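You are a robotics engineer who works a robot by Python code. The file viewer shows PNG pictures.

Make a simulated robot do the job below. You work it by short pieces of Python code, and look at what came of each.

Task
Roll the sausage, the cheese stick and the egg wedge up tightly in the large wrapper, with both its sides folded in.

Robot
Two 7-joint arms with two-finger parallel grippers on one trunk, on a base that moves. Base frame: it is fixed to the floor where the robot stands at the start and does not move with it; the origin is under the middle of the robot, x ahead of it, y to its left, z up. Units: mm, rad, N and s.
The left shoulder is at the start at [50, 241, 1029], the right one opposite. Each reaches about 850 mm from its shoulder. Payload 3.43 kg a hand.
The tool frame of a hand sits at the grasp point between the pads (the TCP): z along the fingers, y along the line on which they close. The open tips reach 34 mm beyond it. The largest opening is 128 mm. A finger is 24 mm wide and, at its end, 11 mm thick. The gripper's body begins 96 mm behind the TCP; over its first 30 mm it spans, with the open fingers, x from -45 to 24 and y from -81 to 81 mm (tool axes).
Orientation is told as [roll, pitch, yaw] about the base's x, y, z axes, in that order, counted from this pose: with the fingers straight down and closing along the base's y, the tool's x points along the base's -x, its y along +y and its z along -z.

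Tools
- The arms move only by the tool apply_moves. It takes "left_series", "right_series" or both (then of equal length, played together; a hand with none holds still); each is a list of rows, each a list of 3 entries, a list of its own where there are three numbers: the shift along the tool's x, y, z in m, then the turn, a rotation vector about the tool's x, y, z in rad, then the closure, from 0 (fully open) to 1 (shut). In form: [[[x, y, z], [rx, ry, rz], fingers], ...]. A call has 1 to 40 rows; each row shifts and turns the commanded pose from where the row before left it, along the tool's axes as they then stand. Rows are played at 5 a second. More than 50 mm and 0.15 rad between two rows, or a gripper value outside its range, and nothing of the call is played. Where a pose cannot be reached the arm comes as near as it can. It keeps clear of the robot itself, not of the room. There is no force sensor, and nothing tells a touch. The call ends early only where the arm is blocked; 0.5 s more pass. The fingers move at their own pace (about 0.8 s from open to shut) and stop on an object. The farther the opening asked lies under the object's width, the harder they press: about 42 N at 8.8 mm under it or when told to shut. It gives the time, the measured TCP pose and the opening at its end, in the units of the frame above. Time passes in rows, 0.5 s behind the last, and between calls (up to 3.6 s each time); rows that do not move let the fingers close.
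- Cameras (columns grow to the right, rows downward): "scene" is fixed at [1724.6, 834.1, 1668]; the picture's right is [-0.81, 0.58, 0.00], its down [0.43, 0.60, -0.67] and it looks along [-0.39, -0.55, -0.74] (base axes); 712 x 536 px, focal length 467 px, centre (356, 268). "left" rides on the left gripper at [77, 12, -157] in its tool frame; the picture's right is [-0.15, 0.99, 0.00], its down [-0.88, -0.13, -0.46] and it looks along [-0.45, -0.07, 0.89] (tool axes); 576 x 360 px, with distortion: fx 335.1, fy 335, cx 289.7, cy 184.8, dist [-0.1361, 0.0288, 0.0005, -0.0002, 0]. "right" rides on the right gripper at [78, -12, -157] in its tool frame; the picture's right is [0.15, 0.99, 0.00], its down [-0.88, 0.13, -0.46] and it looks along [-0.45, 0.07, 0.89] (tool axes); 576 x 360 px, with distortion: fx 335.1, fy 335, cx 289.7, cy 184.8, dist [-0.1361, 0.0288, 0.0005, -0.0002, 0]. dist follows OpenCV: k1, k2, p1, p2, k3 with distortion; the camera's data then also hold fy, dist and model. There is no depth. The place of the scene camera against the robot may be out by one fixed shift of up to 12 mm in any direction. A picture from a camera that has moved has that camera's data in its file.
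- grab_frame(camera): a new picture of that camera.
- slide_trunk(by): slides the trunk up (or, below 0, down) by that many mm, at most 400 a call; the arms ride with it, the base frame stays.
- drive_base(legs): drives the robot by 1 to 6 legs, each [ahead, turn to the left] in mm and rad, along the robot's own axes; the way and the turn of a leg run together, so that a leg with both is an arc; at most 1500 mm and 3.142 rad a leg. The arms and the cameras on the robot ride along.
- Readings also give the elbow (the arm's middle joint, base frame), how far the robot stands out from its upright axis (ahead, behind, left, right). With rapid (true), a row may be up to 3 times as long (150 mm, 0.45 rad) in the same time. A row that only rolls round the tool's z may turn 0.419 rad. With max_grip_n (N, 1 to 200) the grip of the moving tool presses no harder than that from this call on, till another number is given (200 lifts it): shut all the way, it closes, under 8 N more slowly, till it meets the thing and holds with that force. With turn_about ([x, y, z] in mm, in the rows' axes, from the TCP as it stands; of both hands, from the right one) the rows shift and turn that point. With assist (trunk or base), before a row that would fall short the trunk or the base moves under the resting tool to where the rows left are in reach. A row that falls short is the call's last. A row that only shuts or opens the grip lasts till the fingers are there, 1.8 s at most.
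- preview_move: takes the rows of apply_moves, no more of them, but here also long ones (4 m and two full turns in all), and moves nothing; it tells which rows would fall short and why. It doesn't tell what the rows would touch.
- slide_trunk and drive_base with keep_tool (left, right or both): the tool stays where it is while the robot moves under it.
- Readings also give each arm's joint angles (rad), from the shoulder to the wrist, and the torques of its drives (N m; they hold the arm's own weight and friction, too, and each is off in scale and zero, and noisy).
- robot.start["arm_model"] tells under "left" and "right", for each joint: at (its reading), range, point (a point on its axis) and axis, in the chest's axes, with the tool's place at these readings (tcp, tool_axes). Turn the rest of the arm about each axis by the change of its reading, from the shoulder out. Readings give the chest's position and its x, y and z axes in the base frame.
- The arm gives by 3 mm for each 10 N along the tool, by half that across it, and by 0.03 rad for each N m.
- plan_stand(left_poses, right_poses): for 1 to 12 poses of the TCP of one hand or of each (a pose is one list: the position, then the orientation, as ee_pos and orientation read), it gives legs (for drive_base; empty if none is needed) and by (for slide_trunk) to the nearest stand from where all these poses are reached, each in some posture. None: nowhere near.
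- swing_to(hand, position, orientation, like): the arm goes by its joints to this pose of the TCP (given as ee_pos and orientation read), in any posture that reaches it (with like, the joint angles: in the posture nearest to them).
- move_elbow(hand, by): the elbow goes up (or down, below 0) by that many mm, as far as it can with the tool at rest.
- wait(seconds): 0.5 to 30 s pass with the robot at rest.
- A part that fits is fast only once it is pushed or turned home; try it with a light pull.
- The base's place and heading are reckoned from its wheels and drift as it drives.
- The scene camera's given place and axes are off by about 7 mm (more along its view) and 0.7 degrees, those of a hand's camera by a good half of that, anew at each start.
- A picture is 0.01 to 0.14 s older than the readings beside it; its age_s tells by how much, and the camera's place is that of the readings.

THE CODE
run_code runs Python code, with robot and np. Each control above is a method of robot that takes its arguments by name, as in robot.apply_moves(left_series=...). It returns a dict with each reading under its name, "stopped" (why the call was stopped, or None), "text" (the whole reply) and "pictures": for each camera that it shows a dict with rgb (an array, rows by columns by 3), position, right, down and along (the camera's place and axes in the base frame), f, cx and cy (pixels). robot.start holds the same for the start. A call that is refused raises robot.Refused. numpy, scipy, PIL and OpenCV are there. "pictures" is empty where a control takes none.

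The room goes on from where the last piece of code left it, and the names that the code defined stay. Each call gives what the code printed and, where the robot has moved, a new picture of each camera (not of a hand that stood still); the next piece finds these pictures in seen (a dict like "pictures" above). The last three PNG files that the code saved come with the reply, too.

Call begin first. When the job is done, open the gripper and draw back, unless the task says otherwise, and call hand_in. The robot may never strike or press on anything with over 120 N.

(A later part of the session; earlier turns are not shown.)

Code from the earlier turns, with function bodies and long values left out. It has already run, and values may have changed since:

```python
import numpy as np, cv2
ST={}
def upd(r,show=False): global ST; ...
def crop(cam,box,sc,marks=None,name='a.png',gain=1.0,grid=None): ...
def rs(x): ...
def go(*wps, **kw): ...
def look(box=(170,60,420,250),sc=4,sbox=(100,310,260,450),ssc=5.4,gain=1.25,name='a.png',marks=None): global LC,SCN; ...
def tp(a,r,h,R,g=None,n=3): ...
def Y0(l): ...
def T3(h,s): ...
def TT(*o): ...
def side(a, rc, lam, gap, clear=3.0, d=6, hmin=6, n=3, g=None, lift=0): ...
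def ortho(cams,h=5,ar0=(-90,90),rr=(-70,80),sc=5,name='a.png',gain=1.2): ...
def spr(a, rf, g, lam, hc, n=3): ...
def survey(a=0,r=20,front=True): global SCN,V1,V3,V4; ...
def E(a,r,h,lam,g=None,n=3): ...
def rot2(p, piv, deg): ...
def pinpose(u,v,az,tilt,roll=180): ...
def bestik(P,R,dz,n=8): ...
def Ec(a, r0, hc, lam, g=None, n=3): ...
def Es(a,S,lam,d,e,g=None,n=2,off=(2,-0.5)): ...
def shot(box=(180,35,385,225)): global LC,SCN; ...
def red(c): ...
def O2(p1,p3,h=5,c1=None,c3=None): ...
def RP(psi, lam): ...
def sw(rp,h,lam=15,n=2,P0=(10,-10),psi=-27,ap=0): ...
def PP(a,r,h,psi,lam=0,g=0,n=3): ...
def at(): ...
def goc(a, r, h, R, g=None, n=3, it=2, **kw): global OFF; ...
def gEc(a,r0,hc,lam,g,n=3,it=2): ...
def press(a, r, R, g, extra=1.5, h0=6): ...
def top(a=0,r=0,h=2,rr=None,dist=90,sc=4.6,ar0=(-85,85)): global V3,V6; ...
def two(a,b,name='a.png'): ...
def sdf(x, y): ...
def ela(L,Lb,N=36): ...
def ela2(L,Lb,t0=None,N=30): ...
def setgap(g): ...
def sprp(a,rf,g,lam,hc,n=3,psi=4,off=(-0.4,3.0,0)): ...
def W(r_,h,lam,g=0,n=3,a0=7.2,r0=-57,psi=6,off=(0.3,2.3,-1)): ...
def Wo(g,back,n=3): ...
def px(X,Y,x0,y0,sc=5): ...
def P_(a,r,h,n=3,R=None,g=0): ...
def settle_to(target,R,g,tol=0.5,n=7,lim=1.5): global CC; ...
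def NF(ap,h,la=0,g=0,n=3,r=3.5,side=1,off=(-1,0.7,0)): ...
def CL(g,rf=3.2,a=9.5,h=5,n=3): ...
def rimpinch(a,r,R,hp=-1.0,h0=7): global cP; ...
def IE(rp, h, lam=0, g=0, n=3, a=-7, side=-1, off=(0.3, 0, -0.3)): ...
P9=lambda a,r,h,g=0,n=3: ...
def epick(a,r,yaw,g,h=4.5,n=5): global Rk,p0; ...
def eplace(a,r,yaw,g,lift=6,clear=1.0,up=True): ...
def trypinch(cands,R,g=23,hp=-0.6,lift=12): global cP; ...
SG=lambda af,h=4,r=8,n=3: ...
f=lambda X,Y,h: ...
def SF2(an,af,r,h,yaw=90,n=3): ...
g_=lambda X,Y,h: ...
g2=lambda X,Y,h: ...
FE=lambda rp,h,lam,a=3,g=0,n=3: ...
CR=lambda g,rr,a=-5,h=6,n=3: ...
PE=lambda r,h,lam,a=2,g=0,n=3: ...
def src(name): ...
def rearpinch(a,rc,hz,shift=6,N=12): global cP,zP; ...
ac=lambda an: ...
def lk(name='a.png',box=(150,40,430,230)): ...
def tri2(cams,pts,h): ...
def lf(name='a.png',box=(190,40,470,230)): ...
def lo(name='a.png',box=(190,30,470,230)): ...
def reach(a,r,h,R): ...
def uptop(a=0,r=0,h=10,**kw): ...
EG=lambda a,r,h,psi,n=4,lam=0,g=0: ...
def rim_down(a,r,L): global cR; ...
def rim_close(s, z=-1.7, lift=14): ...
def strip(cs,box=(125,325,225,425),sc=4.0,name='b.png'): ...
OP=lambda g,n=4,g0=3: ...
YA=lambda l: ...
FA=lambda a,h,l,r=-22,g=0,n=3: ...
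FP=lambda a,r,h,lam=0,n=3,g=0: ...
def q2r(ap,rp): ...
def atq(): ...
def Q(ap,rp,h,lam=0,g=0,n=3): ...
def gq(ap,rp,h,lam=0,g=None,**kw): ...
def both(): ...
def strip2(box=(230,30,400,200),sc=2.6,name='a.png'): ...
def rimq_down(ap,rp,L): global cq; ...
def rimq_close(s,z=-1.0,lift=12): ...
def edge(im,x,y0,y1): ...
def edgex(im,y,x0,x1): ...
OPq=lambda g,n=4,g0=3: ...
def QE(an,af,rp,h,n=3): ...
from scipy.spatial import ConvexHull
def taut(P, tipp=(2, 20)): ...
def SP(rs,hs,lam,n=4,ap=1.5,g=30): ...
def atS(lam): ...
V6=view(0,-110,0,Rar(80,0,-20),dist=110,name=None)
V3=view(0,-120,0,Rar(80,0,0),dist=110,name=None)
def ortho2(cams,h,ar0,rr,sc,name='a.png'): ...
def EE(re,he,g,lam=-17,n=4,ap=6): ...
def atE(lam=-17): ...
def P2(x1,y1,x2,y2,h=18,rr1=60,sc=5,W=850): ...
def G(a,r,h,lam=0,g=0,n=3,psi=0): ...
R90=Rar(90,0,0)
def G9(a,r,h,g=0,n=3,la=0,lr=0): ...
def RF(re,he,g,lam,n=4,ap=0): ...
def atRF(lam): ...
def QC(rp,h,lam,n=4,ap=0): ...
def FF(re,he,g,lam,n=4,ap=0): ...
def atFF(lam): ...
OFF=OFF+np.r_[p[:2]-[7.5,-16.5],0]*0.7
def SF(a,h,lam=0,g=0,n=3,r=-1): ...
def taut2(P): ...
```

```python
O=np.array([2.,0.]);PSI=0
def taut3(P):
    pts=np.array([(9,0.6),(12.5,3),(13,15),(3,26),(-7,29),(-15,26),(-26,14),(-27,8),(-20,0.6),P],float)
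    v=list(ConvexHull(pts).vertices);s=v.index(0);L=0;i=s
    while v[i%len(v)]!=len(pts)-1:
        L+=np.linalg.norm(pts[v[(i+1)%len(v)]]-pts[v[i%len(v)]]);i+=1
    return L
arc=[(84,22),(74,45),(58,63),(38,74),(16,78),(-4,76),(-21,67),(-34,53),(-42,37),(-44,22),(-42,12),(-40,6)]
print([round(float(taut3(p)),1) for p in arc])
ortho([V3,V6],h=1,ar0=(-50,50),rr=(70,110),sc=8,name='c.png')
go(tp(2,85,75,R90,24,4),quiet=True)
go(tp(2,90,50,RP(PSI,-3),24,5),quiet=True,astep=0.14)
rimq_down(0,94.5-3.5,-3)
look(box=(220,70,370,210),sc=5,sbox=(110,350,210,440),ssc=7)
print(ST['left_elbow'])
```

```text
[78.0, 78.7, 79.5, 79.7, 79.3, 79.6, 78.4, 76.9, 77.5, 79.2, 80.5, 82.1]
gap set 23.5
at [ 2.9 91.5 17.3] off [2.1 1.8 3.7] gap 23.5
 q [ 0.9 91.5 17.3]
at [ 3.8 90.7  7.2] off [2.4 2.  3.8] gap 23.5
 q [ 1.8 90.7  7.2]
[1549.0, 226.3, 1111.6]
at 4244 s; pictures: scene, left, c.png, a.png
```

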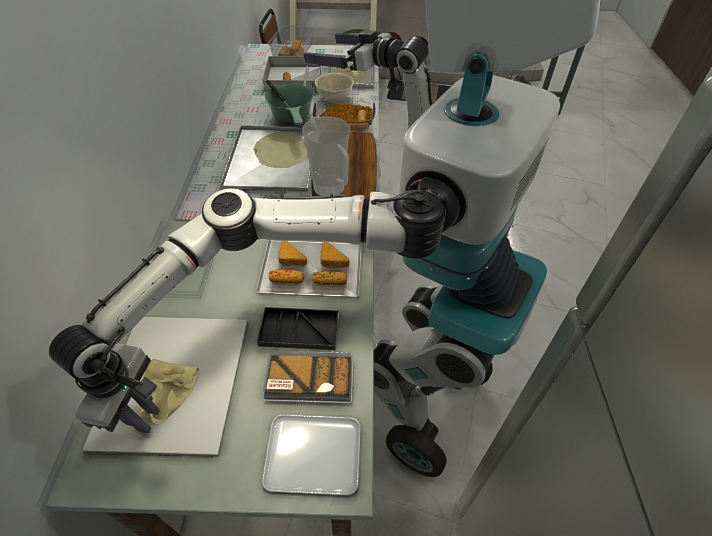

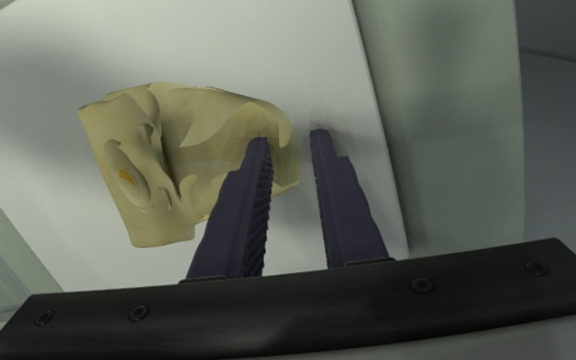

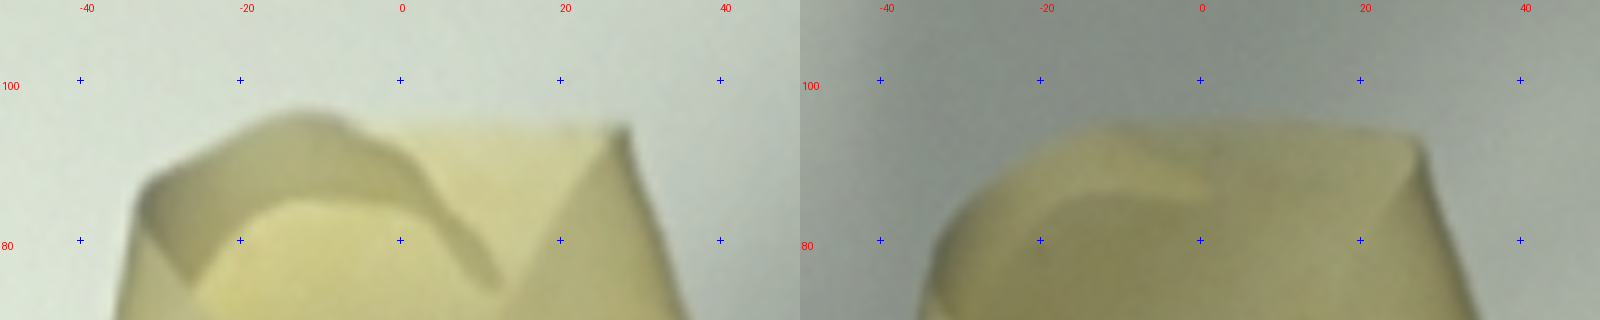

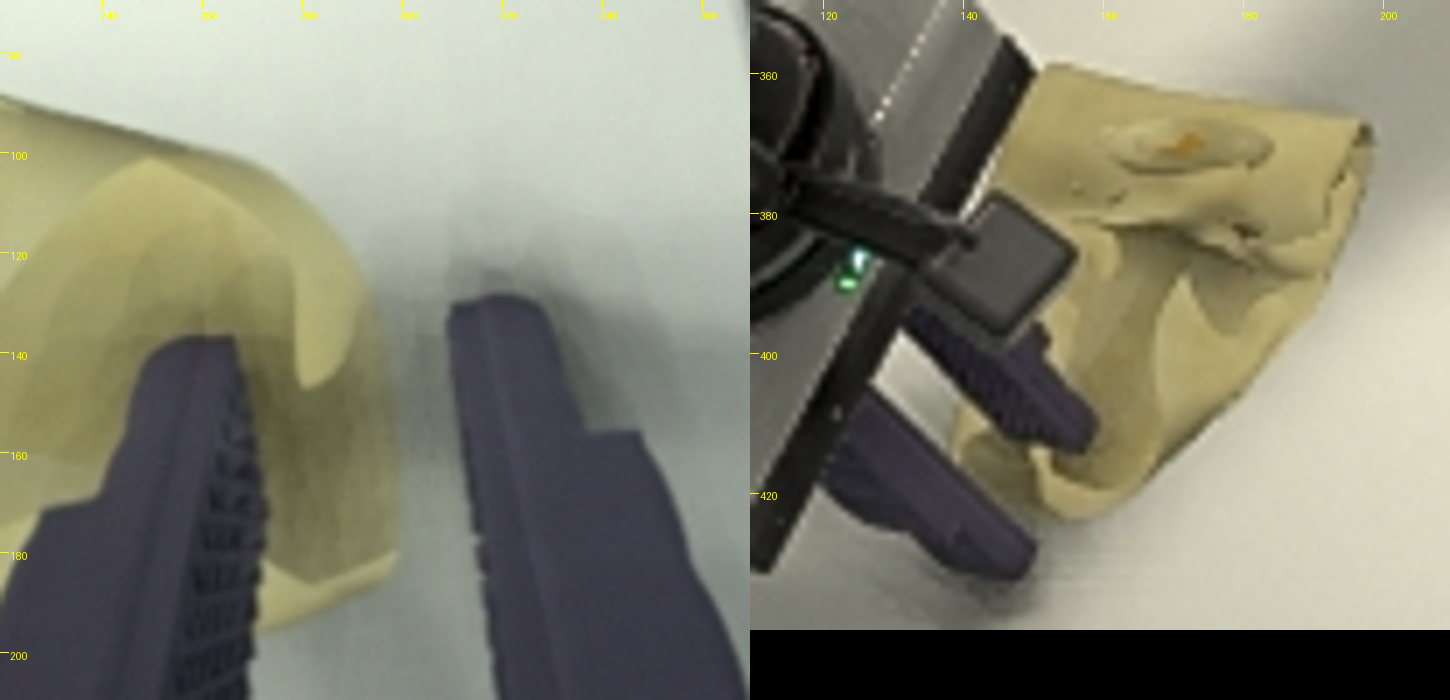

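```python
rimq_close(-1,z=-2)
cs=[];ls=[];both()
if ST['left_finger_gap']>1.2:
    go(Q(0,81,24,1),Q(0,72,44,4),Q(0,56,62,7),Q(0,37,72,10),quiet=True,max_grip_n=15);print(atq(),ST['left_finger_gap']);both()
    go(Q(1,16,76,13),Q(1,-4,74,15),quiet=True);print(atq(),ST['left_finger_gap']);both()
strip2(box=(170,40,390,250),sc=2.6)
print(ST['left_elbow'])
```

```text
down [-0.8 89.  -0.2]
shut [-0.3 82.6  0.4] 2.2
up [-0.4 80.4 12.5] 2.2
[ 0.5 36.5 71.2] 2.2
[ 0.7 -3.8 73.6] 2.2
[1403.0, 127.4, 1122.1]
at 4259 s; pictures: scene, left, a.png, b.png
```

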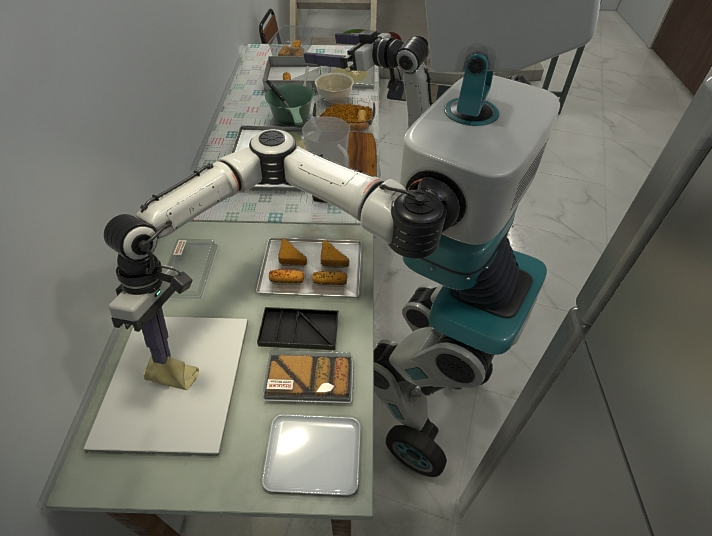

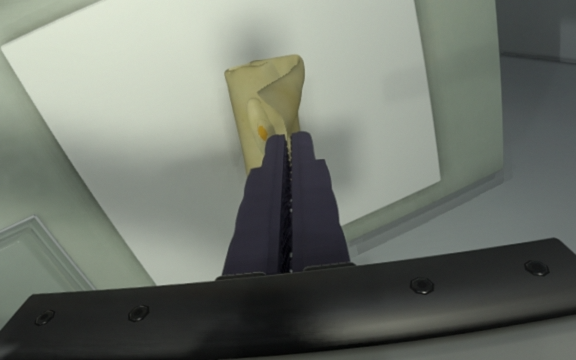

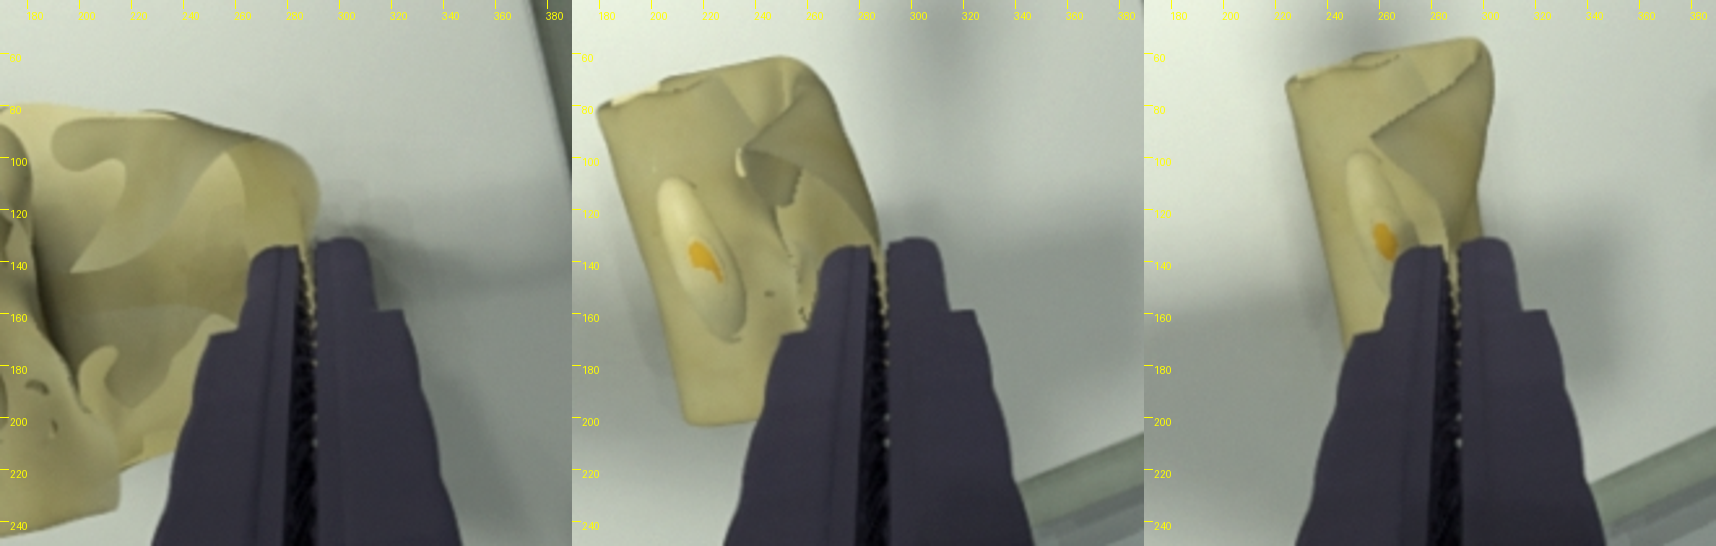

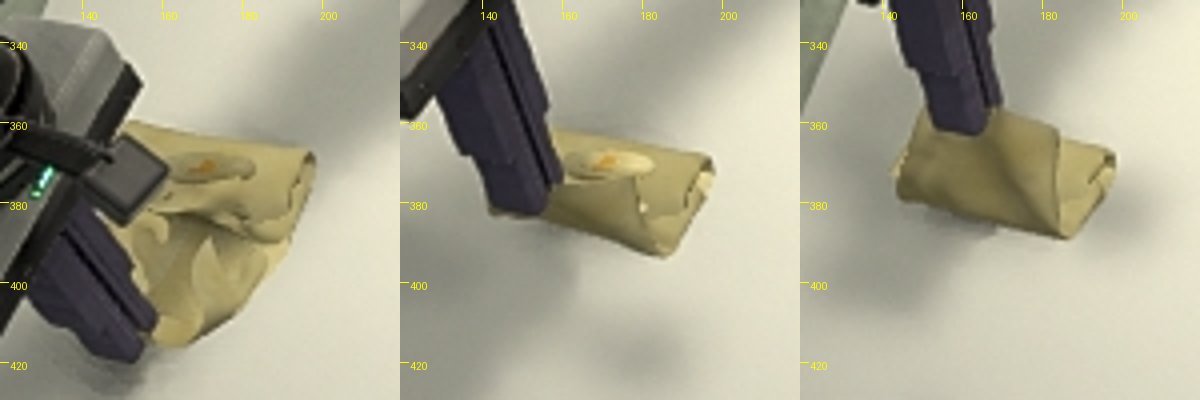

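```python
cs=[];ls=[]
go(Q(2,-21,67,15),Q(2,-34,55,15),quiet=True);print(atq(),ST['left_finger_gap']);both()
go(Q(3,-43,40,15),Q(3,-46,26,15),quiet=True);print(atq(),ST['left_finger_gap']);both()
go(Q(3,-46,15,13),quiet=True);print(atq(),ST['left_finger_gap']);both()
strip2(box=(220,40,420,250),sc=2.9)
print(ST['left_elbow'])
```

```text
[  1.6 -34.4  55.9] 2.2
[  2.5 -45.9  26.7] 2.2
[  2.6 -46.5  15.4] 2.2
[1377.0, 119.0, 1096.3]
at 4264 s; pictures: scene, left, a.png, b.png
```

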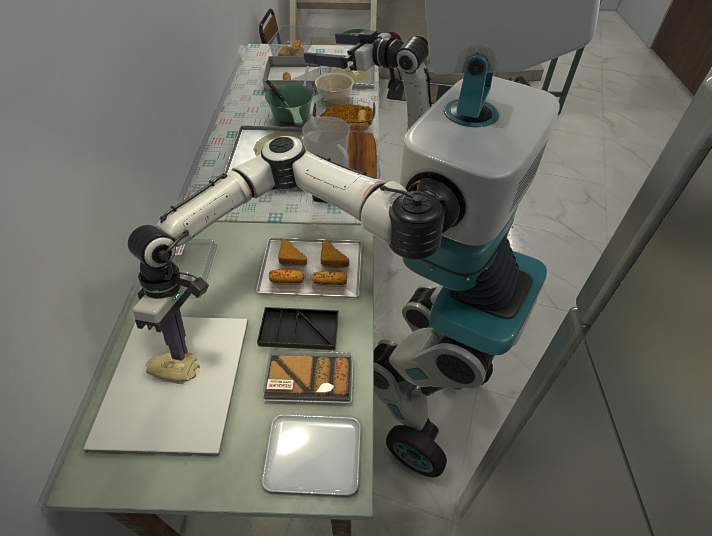

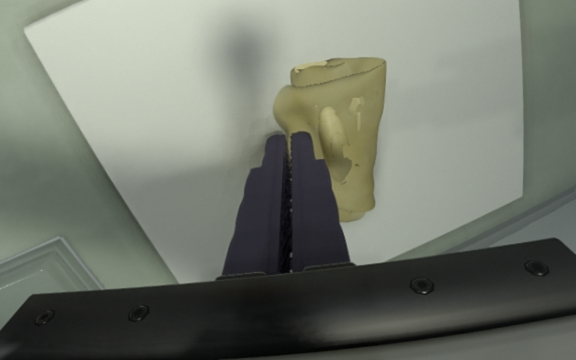

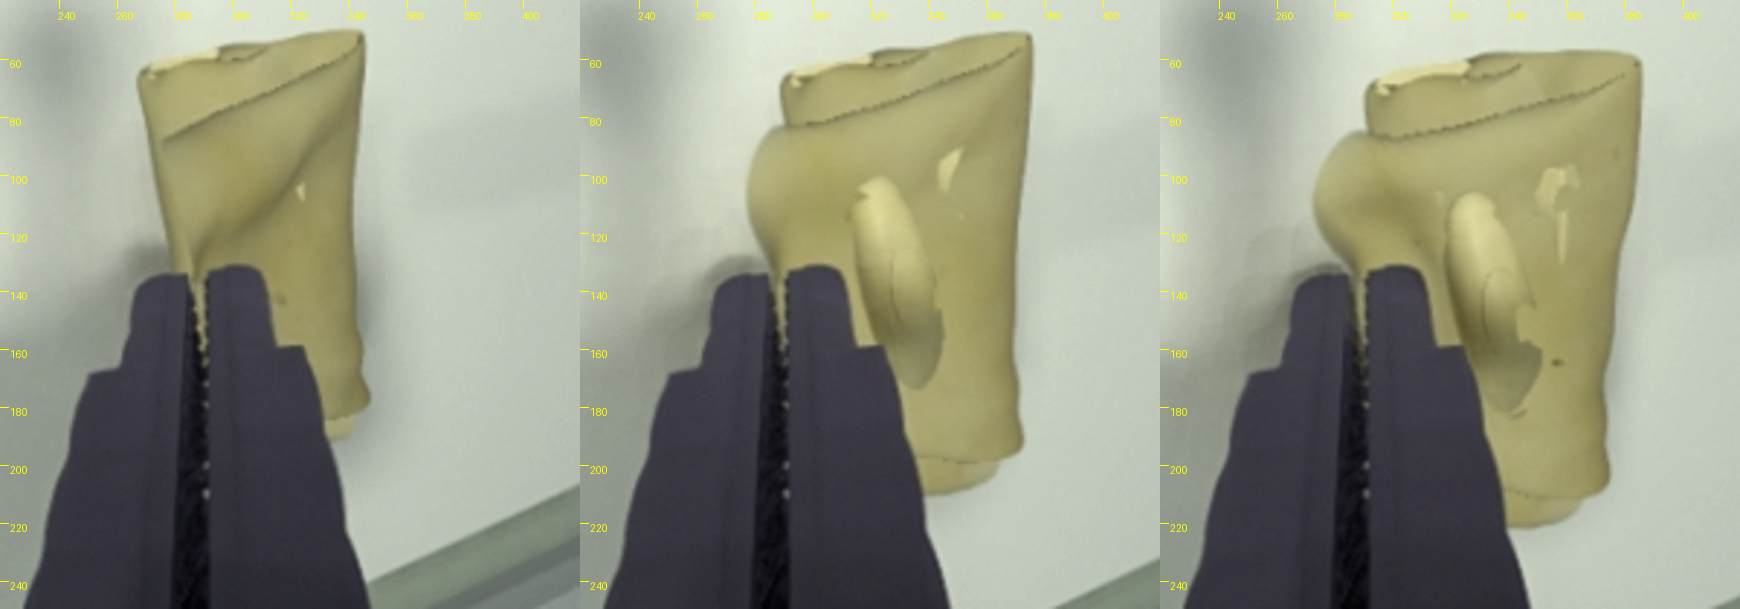

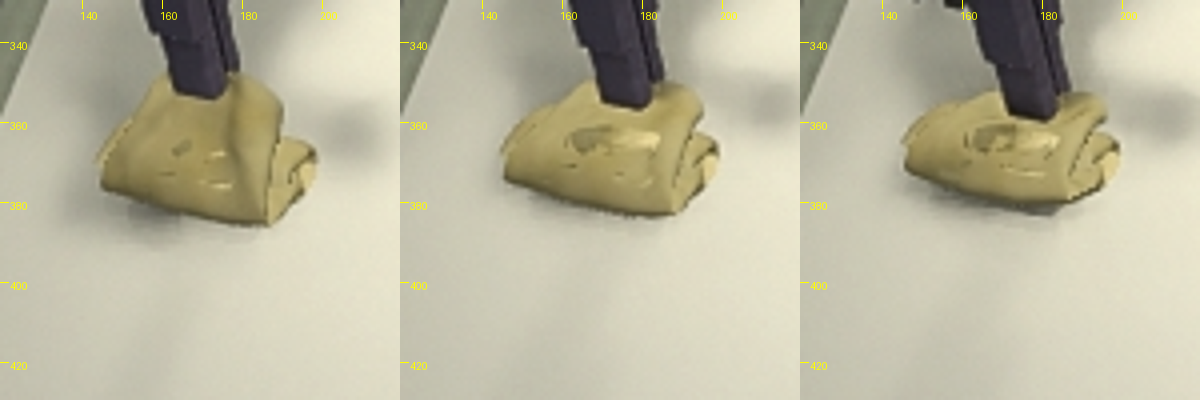

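```python
import time
for n in ['G','Q','atq','EE','atE','FF','RF','atRF','uptop','both','strip2','gq','setgap','grip','go','goc']:
    try:
        print(src(n))
    except Exception as e:
        print(n,e)
print(atq())
both()
```

```text
('code588', 'def G(a,r,h,lam=0,g=0,n=3,psi=0): return tp(a-OFF[0],r-OFF[1],h-OFF[2],RP(psi,lam),g,n)\n')
('code525', 'def Q(ap,rp,h,lam=0,g=0,n=3):\n    x=q2r(ap,rp);return tp(x[0]-OFF[0],x[1]-OFF[1],h-OFF[2],RP(PSI,lam),g,n)\n')
('code525', 'def atq():\n    p=at();t=np.radians(PSI);d=p[:2]-O\n    return np.round([d[0]*np.cos(t)+d[1]*np.sin(t),-d[0]*np.sin(t)+d[1]*np.cos(t),p[2]],1)\n')
('code567', 'def EE(re,he,g,lam=-17,n=4,ap=6):\n    l=np.radians(lam);return Q(ap,re+g/2*np.cos(l),he+g/2*np.sin(l),lam,g,n)\n')
('code567', "def atE(lam=-17):\n    l=np.radians(lam);p=atq();g=ST['left_finger_gap'];return np.round([p[0],p[1]-g/2*np.cos(l),p[2]-g/2*np.sin(l),g],1)\n")
('code609', 'def FF(re,he,g,lam,n=4,ap=0):\n    l=np.radians(lam);d=g/2+11;return Q(ap,re+d*np.cos(l),he+d*np.sin(l),lam,g,n)\n')
('code601', 'def RF(re,he,g,lam,n=4,ap=0):\n    l=np.radians(lam);d=g/2+11;return Q(ap,re-d*np.cos(l),he-d*np.sin(l),lam,g,n)\n')
('code601', "def atRF(lam):\n    l=np.radians(lam);p=atq();g=ST['left_finger_gap'];d=g/2+11;return np.round([p[0],p[1]+d*np.cos(l),p[2]+d*np.sin(l),g],1)\n")
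('code458', "def uptop(a=0,r=0,h=10,**kw):\n    go(tp(a,r,95,tcp('left')[1],None,3),quiet=True,max_grip_n=200)\n    go(tp(a,r,95,Rar(90,0,0),100,5),quiet=True,astep=0.14)\n    top(a,r,h=h,**kw)\n")
('code526', "def both():\n    cs.append(fix(grab('scene'),SE));ls.append(snap())\n")
('code526', "def strip2(box=(230,30,400,200),sc=2.6,name='a.png'):\n    strip(ls,box=box,sc=sc,name=name);strip(cs,box=(120,330,220,430),name='b.png')\n")
('code525', "def gq(ap,rp,h,lam=0,g=None,**kw):\n    x=q2r(ap,rp);goc(x[0],x[1],h,RP(PSI,lam),g,**kw);print(' q',atq())\n")
('code214', "def setgap(g):\n    for i in range(5):\n        upd(robot.apply_moves(left_series=[[[0,0,0],[0,0,0],gap2c(g)]],max_grip_n=200));GR['left']=gap2c(g)\n        if abs(ST['left_finger_gap']-g)<1.2: break\n    print('gap set',ST['left_finger_gap'])\n")
('code35', "def grip(g,n=None,tries=6):\n    kw={} if n is None else {'max_grip_n':n}\n    last=None\n    for i in range(tries):\n        r=upd(robot.apply_moves(left_series=[[[0,0,0],[0,0,0],gap2c(g)]],**kw));GR['left']=gap2c(g)\n        cur=ST['left_finger_gap']\n        if abs(cur-g)<2.0 and g>0 or (last is not None and abs(cur-last)<0.5): break\n        last=cur\n    print('gap',cur)\n")
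('code29', 'def go(*wps,**kw):\n    # wps: (pos in table frame or None, R or None, gap mm or None[, n rows])\n    w=[(None if p[0] is None else T2B(p[0]),p[1] if len(p)>1 else None,None if len(p)<3 or p[2] is None else gap2c(p[2]))+tuple(p[3:]) for p in wps]\n    return mv(left=w,usecmd=True,**kw)\n')
('code191', "def goc(a,r,h,R,g=None,n=3,it=2,**kw):\n    # go to a fingertip pose in free air and trim off the arm's error\n    global OFF\n    for i in range(it):\n        c=np.array([a,r,h])-OFF\n        go(tp(*c,R,g,n if i==0 else 2),quiet=True,**kw);OFF=at()-c\n        if np.abs(at()-[a,r,h]).max()<0.7: break\n    print('at',at(),'off',np.round(OFF,1),'gap',ST['left_finger_gap'])\n")
[  2.6 -46.5  15.4]
at 4268 s; pictures: none, as the robot has not moved
```

```python
for n in ['strip','snap','top','tp','at','view','look','G9','QE','rimq_down','rimq_close']:
    try:
        print(src(n)[1])
    except Exception as e:
        print(n,e)
cs=[];ls=[]
both()
strip(ls,box=(120,0,500,300),sc=2.4,name='a.png');strip(cs,box=(120,330,220,430),name='b.png')
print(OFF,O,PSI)
```

```text
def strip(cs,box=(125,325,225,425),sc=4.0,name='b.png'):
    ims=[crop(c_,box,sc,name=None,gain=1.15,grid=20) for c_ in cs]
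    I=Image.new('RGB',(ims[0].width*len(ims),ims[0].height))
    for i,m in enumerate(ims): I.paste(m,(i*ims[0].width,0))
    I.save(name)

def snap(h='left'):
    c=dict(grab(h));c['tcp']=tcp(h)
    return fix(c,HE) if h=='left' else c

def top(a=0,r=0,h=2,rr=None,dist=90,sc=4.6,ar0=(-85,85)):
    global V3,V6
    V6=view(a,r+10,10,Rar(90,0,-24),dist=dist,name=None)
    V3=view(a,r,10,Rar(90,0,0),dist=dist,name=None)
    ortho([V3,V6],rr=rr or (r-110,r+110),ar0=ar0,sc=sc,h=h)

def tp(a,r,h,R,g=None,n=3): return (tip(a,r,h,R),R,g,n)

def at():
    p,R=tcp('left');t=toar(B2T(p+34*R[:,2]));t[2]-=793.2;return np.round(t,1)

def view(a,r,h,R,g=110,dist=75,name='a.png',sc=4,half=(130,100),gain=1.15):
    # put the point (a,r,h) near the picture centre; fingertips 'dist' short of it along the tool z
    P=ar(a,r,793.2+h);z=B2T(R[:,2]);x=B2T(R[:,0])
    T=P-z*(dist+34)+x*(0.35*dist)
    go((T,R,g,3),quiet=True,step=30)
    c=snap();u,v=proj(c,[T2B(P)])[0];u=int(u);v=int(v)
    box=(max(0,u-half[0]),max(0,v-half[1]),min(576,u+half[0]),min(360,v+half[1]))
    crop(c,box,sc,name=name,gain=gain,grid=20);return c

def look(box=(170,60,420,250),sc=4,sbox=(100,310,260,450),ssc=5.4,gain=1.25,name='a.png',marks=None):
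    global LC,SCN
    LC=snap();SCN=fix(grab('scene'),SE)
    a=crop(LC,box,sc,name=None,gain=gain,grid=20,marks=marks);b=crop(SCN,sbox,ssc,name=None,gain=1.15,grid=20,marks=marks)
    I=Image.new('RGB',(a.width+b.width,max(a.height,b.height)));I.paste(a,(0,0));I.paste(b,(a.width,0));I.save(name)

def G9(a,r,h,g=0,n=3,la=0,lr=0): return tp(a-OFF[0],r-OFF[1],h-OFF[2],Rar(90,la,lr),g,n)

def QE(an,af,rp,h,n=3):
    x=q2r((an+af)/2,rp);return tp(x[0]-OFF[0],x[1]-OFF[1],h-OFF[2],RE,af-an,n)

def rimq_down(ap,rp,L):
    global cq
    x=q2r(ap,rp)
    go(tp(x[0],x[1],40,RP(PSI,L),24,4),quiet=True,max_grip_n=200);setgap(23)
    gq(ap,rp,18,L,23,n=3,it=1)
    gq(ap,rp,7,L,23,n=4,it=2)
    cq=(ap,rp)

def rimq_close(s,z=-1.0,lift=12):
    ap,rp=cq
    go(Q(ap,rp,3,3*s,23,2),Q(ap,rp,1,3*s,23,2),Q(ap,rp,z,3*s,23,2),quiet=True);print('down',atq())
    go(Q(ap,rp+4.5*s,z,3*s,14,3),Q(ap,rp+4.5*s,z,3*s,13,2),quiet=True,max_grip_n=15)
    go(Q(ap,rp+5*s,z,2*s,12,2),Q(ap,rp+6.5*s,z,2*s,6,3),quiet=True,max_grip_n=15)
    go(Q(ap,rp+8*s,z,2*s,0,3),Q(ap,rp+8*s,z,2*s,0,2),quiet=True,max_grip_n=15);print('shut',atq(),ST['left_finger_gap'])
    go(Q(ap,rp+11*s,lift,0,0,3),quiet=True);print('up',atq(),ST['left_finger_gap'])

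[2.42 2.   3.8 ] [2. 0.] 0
at 4271 s; pictures: a.png, b.png
```

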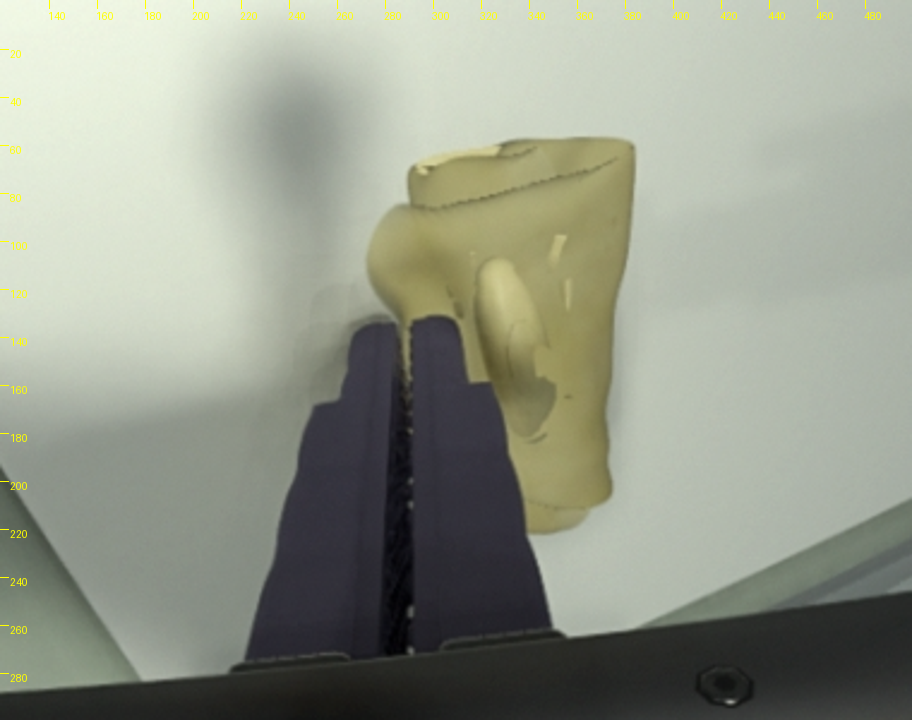

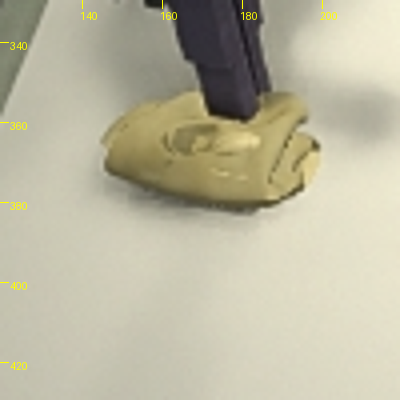

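```python
cs=[];ls=[]
go(Q(2,-45.5,12,13,0,3),quiet=True,max_grip_n=15);print(atq());both()
go(Q(2,-44,8.5,13,0,3),quiet=True,max_grip_n=15);print(atq());both()
strip(ls,box=(220,30,420,240),sc=3,name='a.png');strip(cs,box=(120,320,220,420),name='b.png',sc=5)
```

```text
[  1.1 -46.1  13.1]
[  2.2 -43.8   9.7]
at 4277 s; pictures: scene, left, a.png, b.png
```

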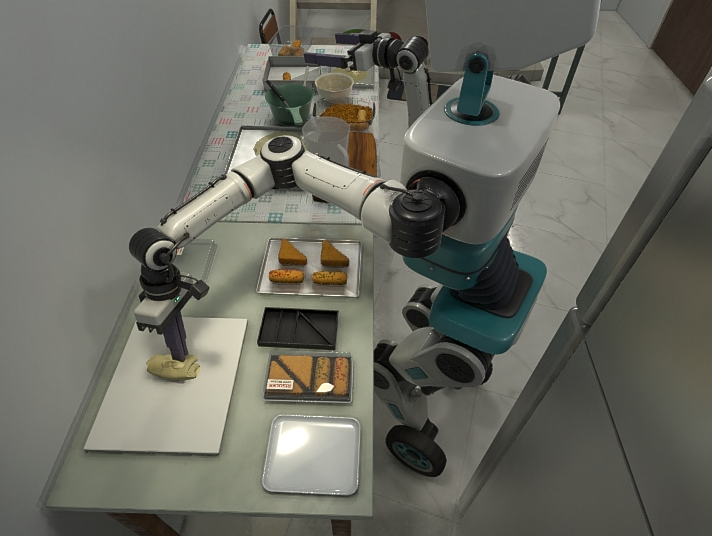

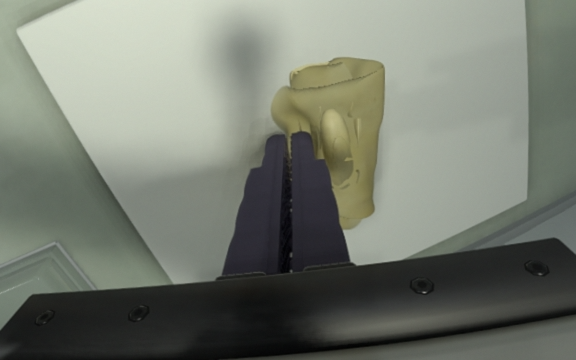

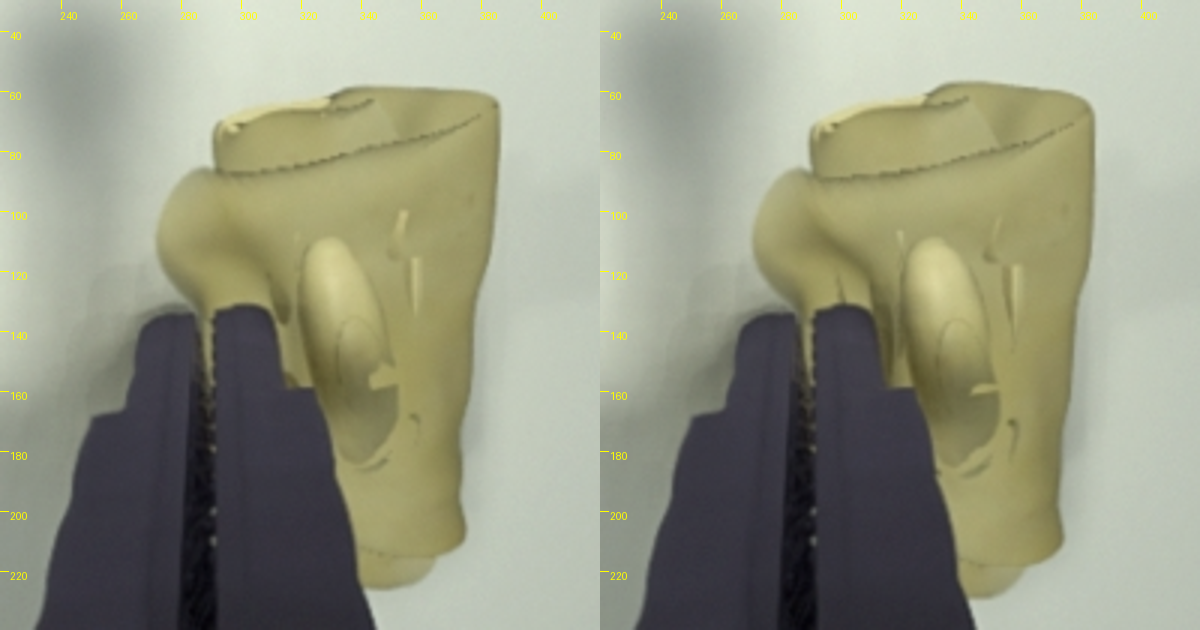

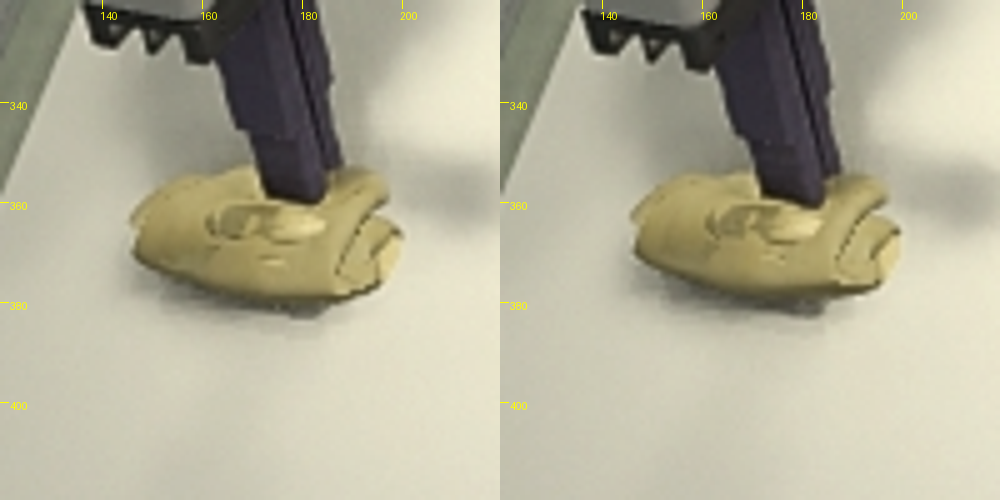

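```python
cs=[];ls=[]
go(Q(2,-43.5,5,11,0,3),quiet=True,max_grip_n=15);print(atq(),atRF(11));both()
rf=atRF(11)
upd(robot.wait(seconds=3))
go(RF(rf[1],rf[2]-1,8,11,3,ap=2),RF(rf[1],rf[2]-1,16,11,3,ap=2),RF(rf[1],rf[2]-1,22,11,3,ap=2),quiet=True,max_grip_n=200);print(atq(),atRF(11));both()
strip(ls,box=(200,30,420,240),sc=3,name='a.png');strip(cs,box=(120,320,220,420),name='b.png',sc=5)
```

```text
[  1.7 -44.4   7. ] [  1.7 -32.5   9.3   2.2]
[  1.8 -53.5   4.6] [  1.8 -32.    8.8  21.8]
at 4287 s; pictures: scene, left, a.png, b.png
```

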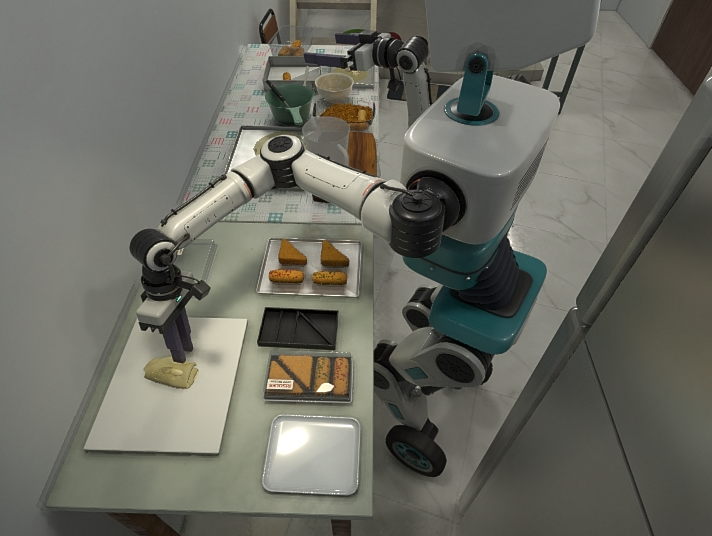

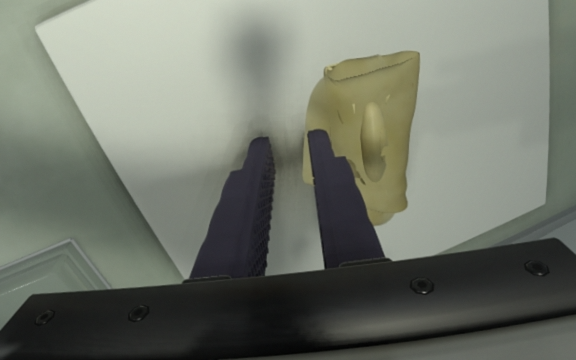

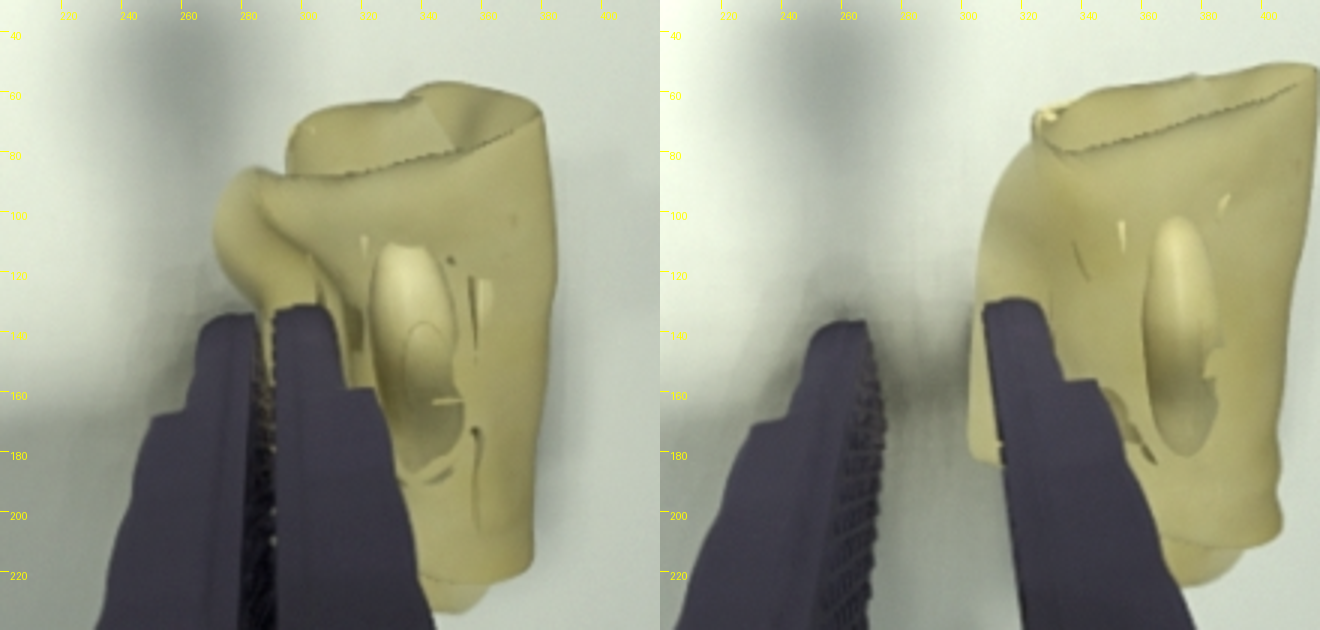

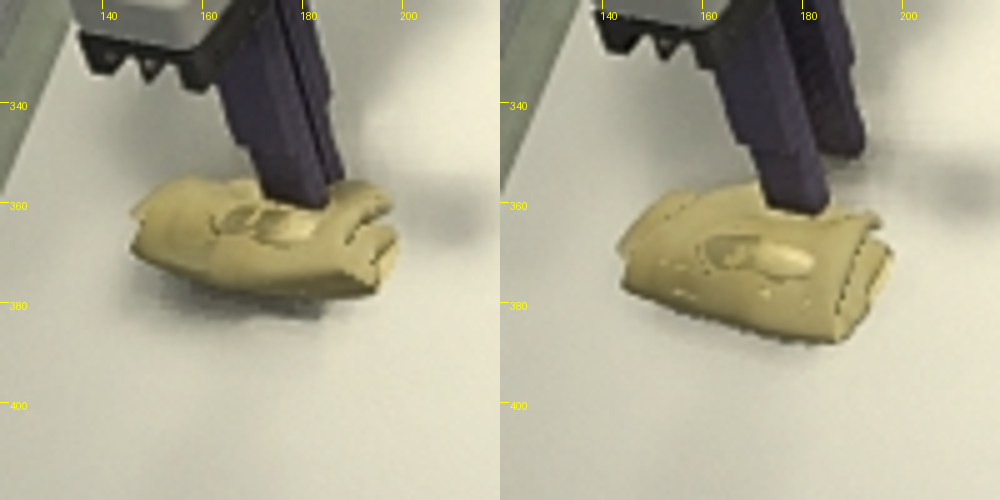

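```python
cs=[];ls=[]
go(RF(-34,14,22,11,3,ap=2),RF(-37,26,22,11,3,ap=2),quiet=True);both()
go(RF(-40,50,22,11,3,ap=2),quiet=True);both()
strip(ls,box=(200,30,440,260),sc=2.6,name='c.png');strip(cs,box=(120,320,220,420),name='b.png',sc=5)
uptop(2,-10,h=12,rr=(-80,60),ar0=(-75,75),sc=5)
```

```text
at 4296 s; pictures: scene, left, c.png, b.png, a.png
```

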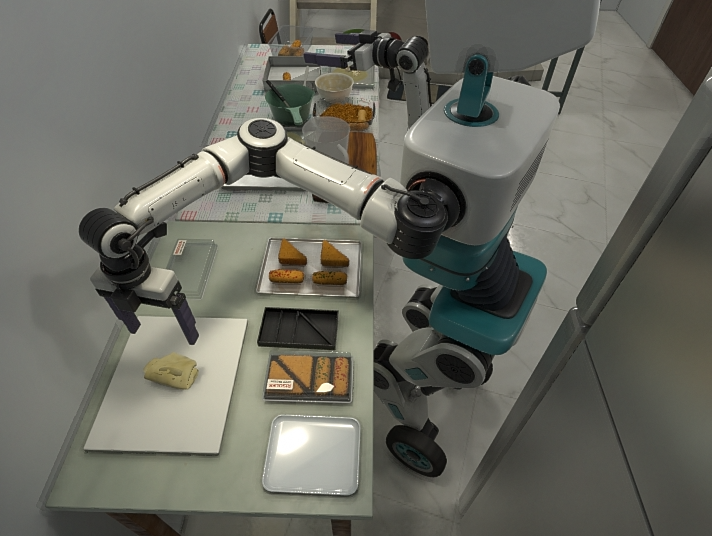

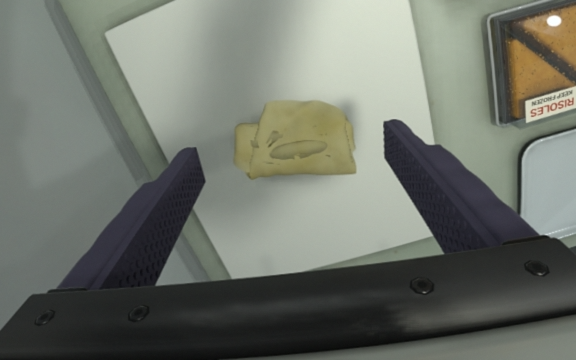

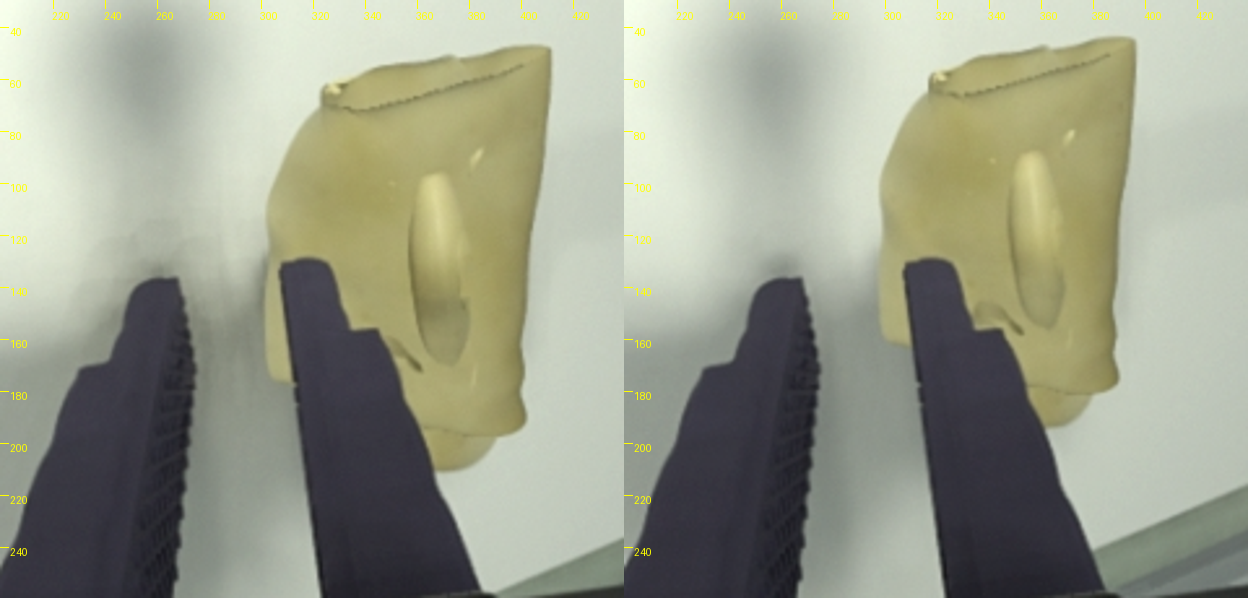

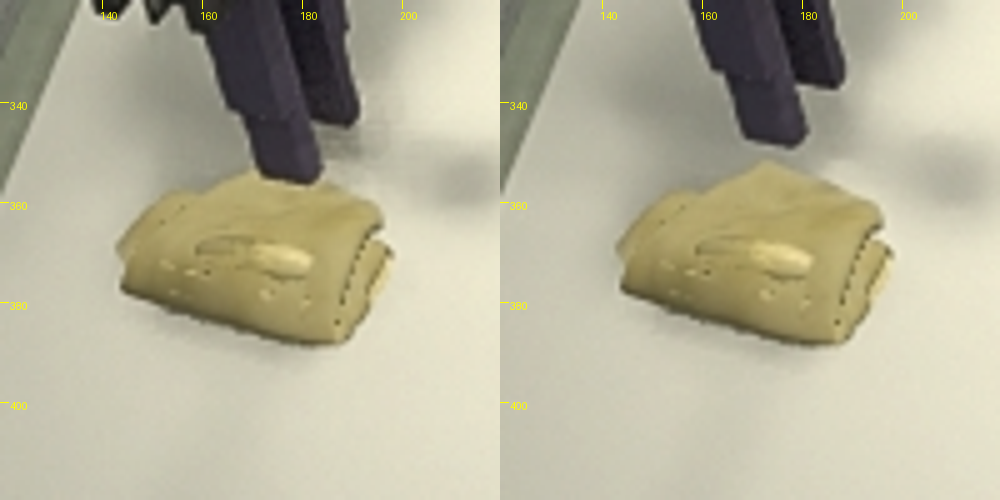

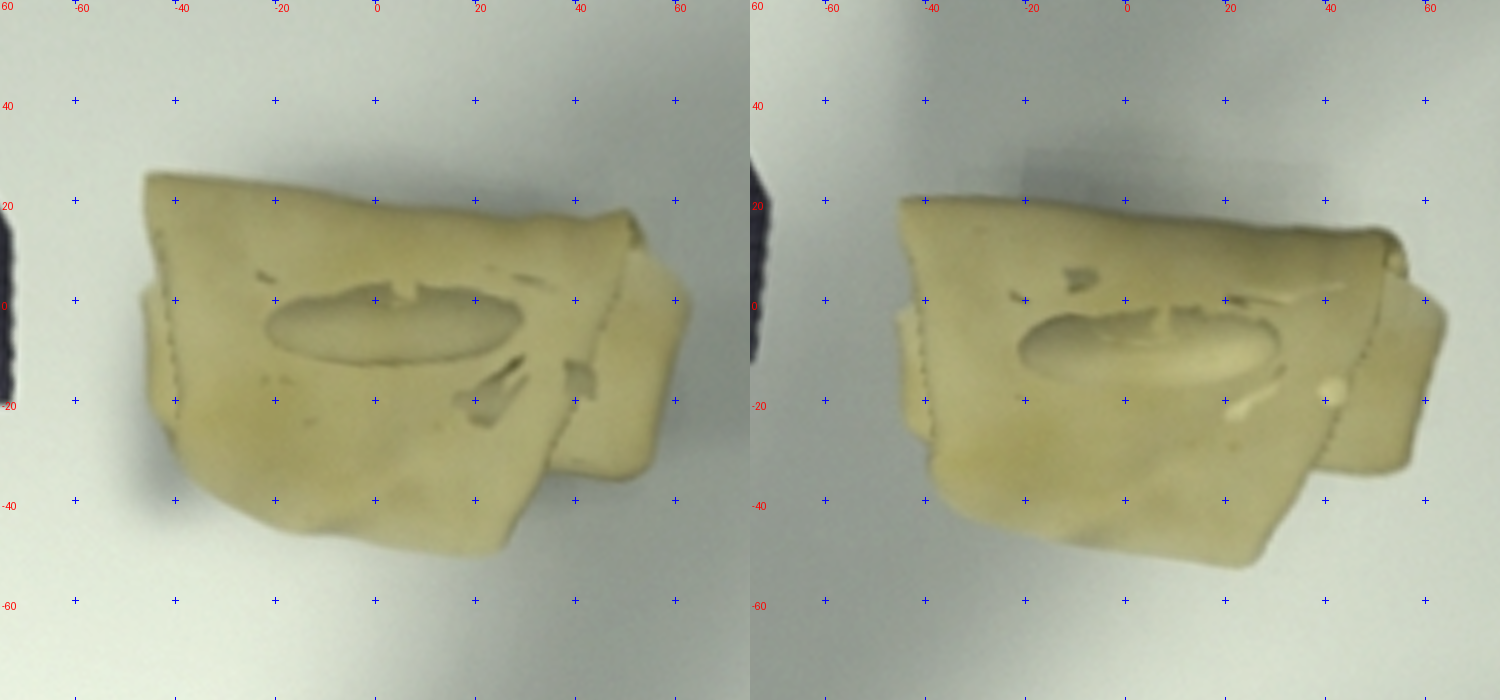

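```python
for n in ['Rar','RP','tri2','ortho','crop']:
    try: print(src(n)[1])
    except Exception as e: print(n,e)
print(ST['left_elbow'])
crop(V3,(220,80,380,200),5,name='a.png',gain=1.2,grid=20)
crop(V6,(200,80,380,220),5,name='b.png',gain=1.2,grid=20)
```

```text
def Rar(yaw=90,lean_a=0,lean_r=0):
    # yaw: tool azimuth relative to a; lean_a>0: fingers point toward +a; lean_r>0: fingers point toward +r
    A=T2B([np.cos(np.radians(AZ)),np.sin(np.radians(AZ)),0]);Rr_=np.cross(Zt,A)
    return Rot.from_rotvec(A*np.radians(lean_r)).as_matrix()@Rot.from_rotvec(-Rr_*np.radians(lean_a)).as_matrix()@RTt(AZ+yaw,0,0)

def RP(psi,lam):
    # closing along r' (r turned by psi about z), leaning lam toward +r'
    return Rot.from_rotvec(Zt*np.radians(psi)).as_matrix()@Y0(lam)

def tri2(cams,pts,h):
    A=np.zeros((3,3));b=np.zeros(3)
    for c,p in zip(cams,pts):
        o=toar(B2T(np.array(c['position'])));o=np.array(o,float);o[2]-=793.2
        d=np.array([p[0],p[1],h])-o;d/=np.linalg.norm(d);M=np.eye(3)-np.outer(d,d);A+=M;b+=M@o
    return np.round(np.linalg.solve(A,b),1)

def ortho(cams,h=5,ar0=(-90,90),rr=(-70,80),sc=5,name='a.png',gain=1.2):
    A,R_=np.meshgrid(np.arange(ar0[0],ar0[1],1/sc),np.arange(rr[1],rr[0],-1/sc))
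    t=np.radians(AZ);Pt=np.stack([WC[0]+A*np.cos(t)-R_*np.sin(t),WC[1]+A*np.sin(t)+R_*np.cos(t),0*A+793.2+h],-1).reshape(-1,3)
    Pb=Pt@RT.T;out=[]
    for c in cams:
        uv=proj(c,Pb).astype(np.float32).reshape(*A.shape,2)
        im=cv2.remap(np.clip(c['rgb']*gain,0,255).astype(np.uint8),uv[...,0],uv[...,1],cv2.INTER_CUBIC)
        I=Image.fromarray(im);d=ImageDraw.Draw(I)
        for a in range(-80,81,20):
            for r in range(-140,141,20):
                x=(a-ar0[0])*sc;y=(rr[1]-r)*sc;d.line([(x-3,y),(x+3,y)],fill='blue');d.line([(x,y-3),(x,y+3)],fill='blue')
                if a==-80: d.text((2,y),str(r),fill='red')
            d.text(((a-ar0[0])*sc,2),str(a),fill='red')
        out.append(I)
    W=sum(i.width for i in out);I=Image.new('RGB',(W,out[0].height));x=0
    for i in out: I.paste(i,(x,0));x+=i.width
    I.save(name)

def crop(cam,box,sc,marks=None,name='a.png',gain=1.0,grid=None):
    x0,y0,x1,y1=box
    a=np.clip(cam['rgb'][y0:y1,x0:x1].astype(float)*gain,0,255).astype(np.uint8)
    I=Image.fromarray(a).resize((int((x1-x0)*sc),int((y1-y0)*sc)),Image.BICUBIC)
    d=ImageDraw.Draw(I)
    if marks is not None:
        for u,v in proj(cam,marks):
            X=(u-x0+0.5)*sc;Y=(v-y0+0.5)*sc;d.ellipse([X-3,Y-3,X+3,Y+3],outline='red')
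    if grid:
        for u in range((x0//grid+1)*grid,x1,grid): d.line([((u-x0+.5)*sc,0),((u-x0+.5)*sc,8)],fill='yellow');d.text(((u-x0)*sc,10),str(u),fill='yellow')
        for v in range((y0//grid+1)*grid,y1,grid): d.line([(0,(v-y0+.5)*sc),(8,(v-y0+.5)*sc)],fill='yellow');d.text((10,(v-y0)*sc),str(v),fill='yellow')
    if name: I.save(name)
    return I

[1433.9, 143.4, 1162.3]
at 4296 s; pictures: a.png, b.png
```

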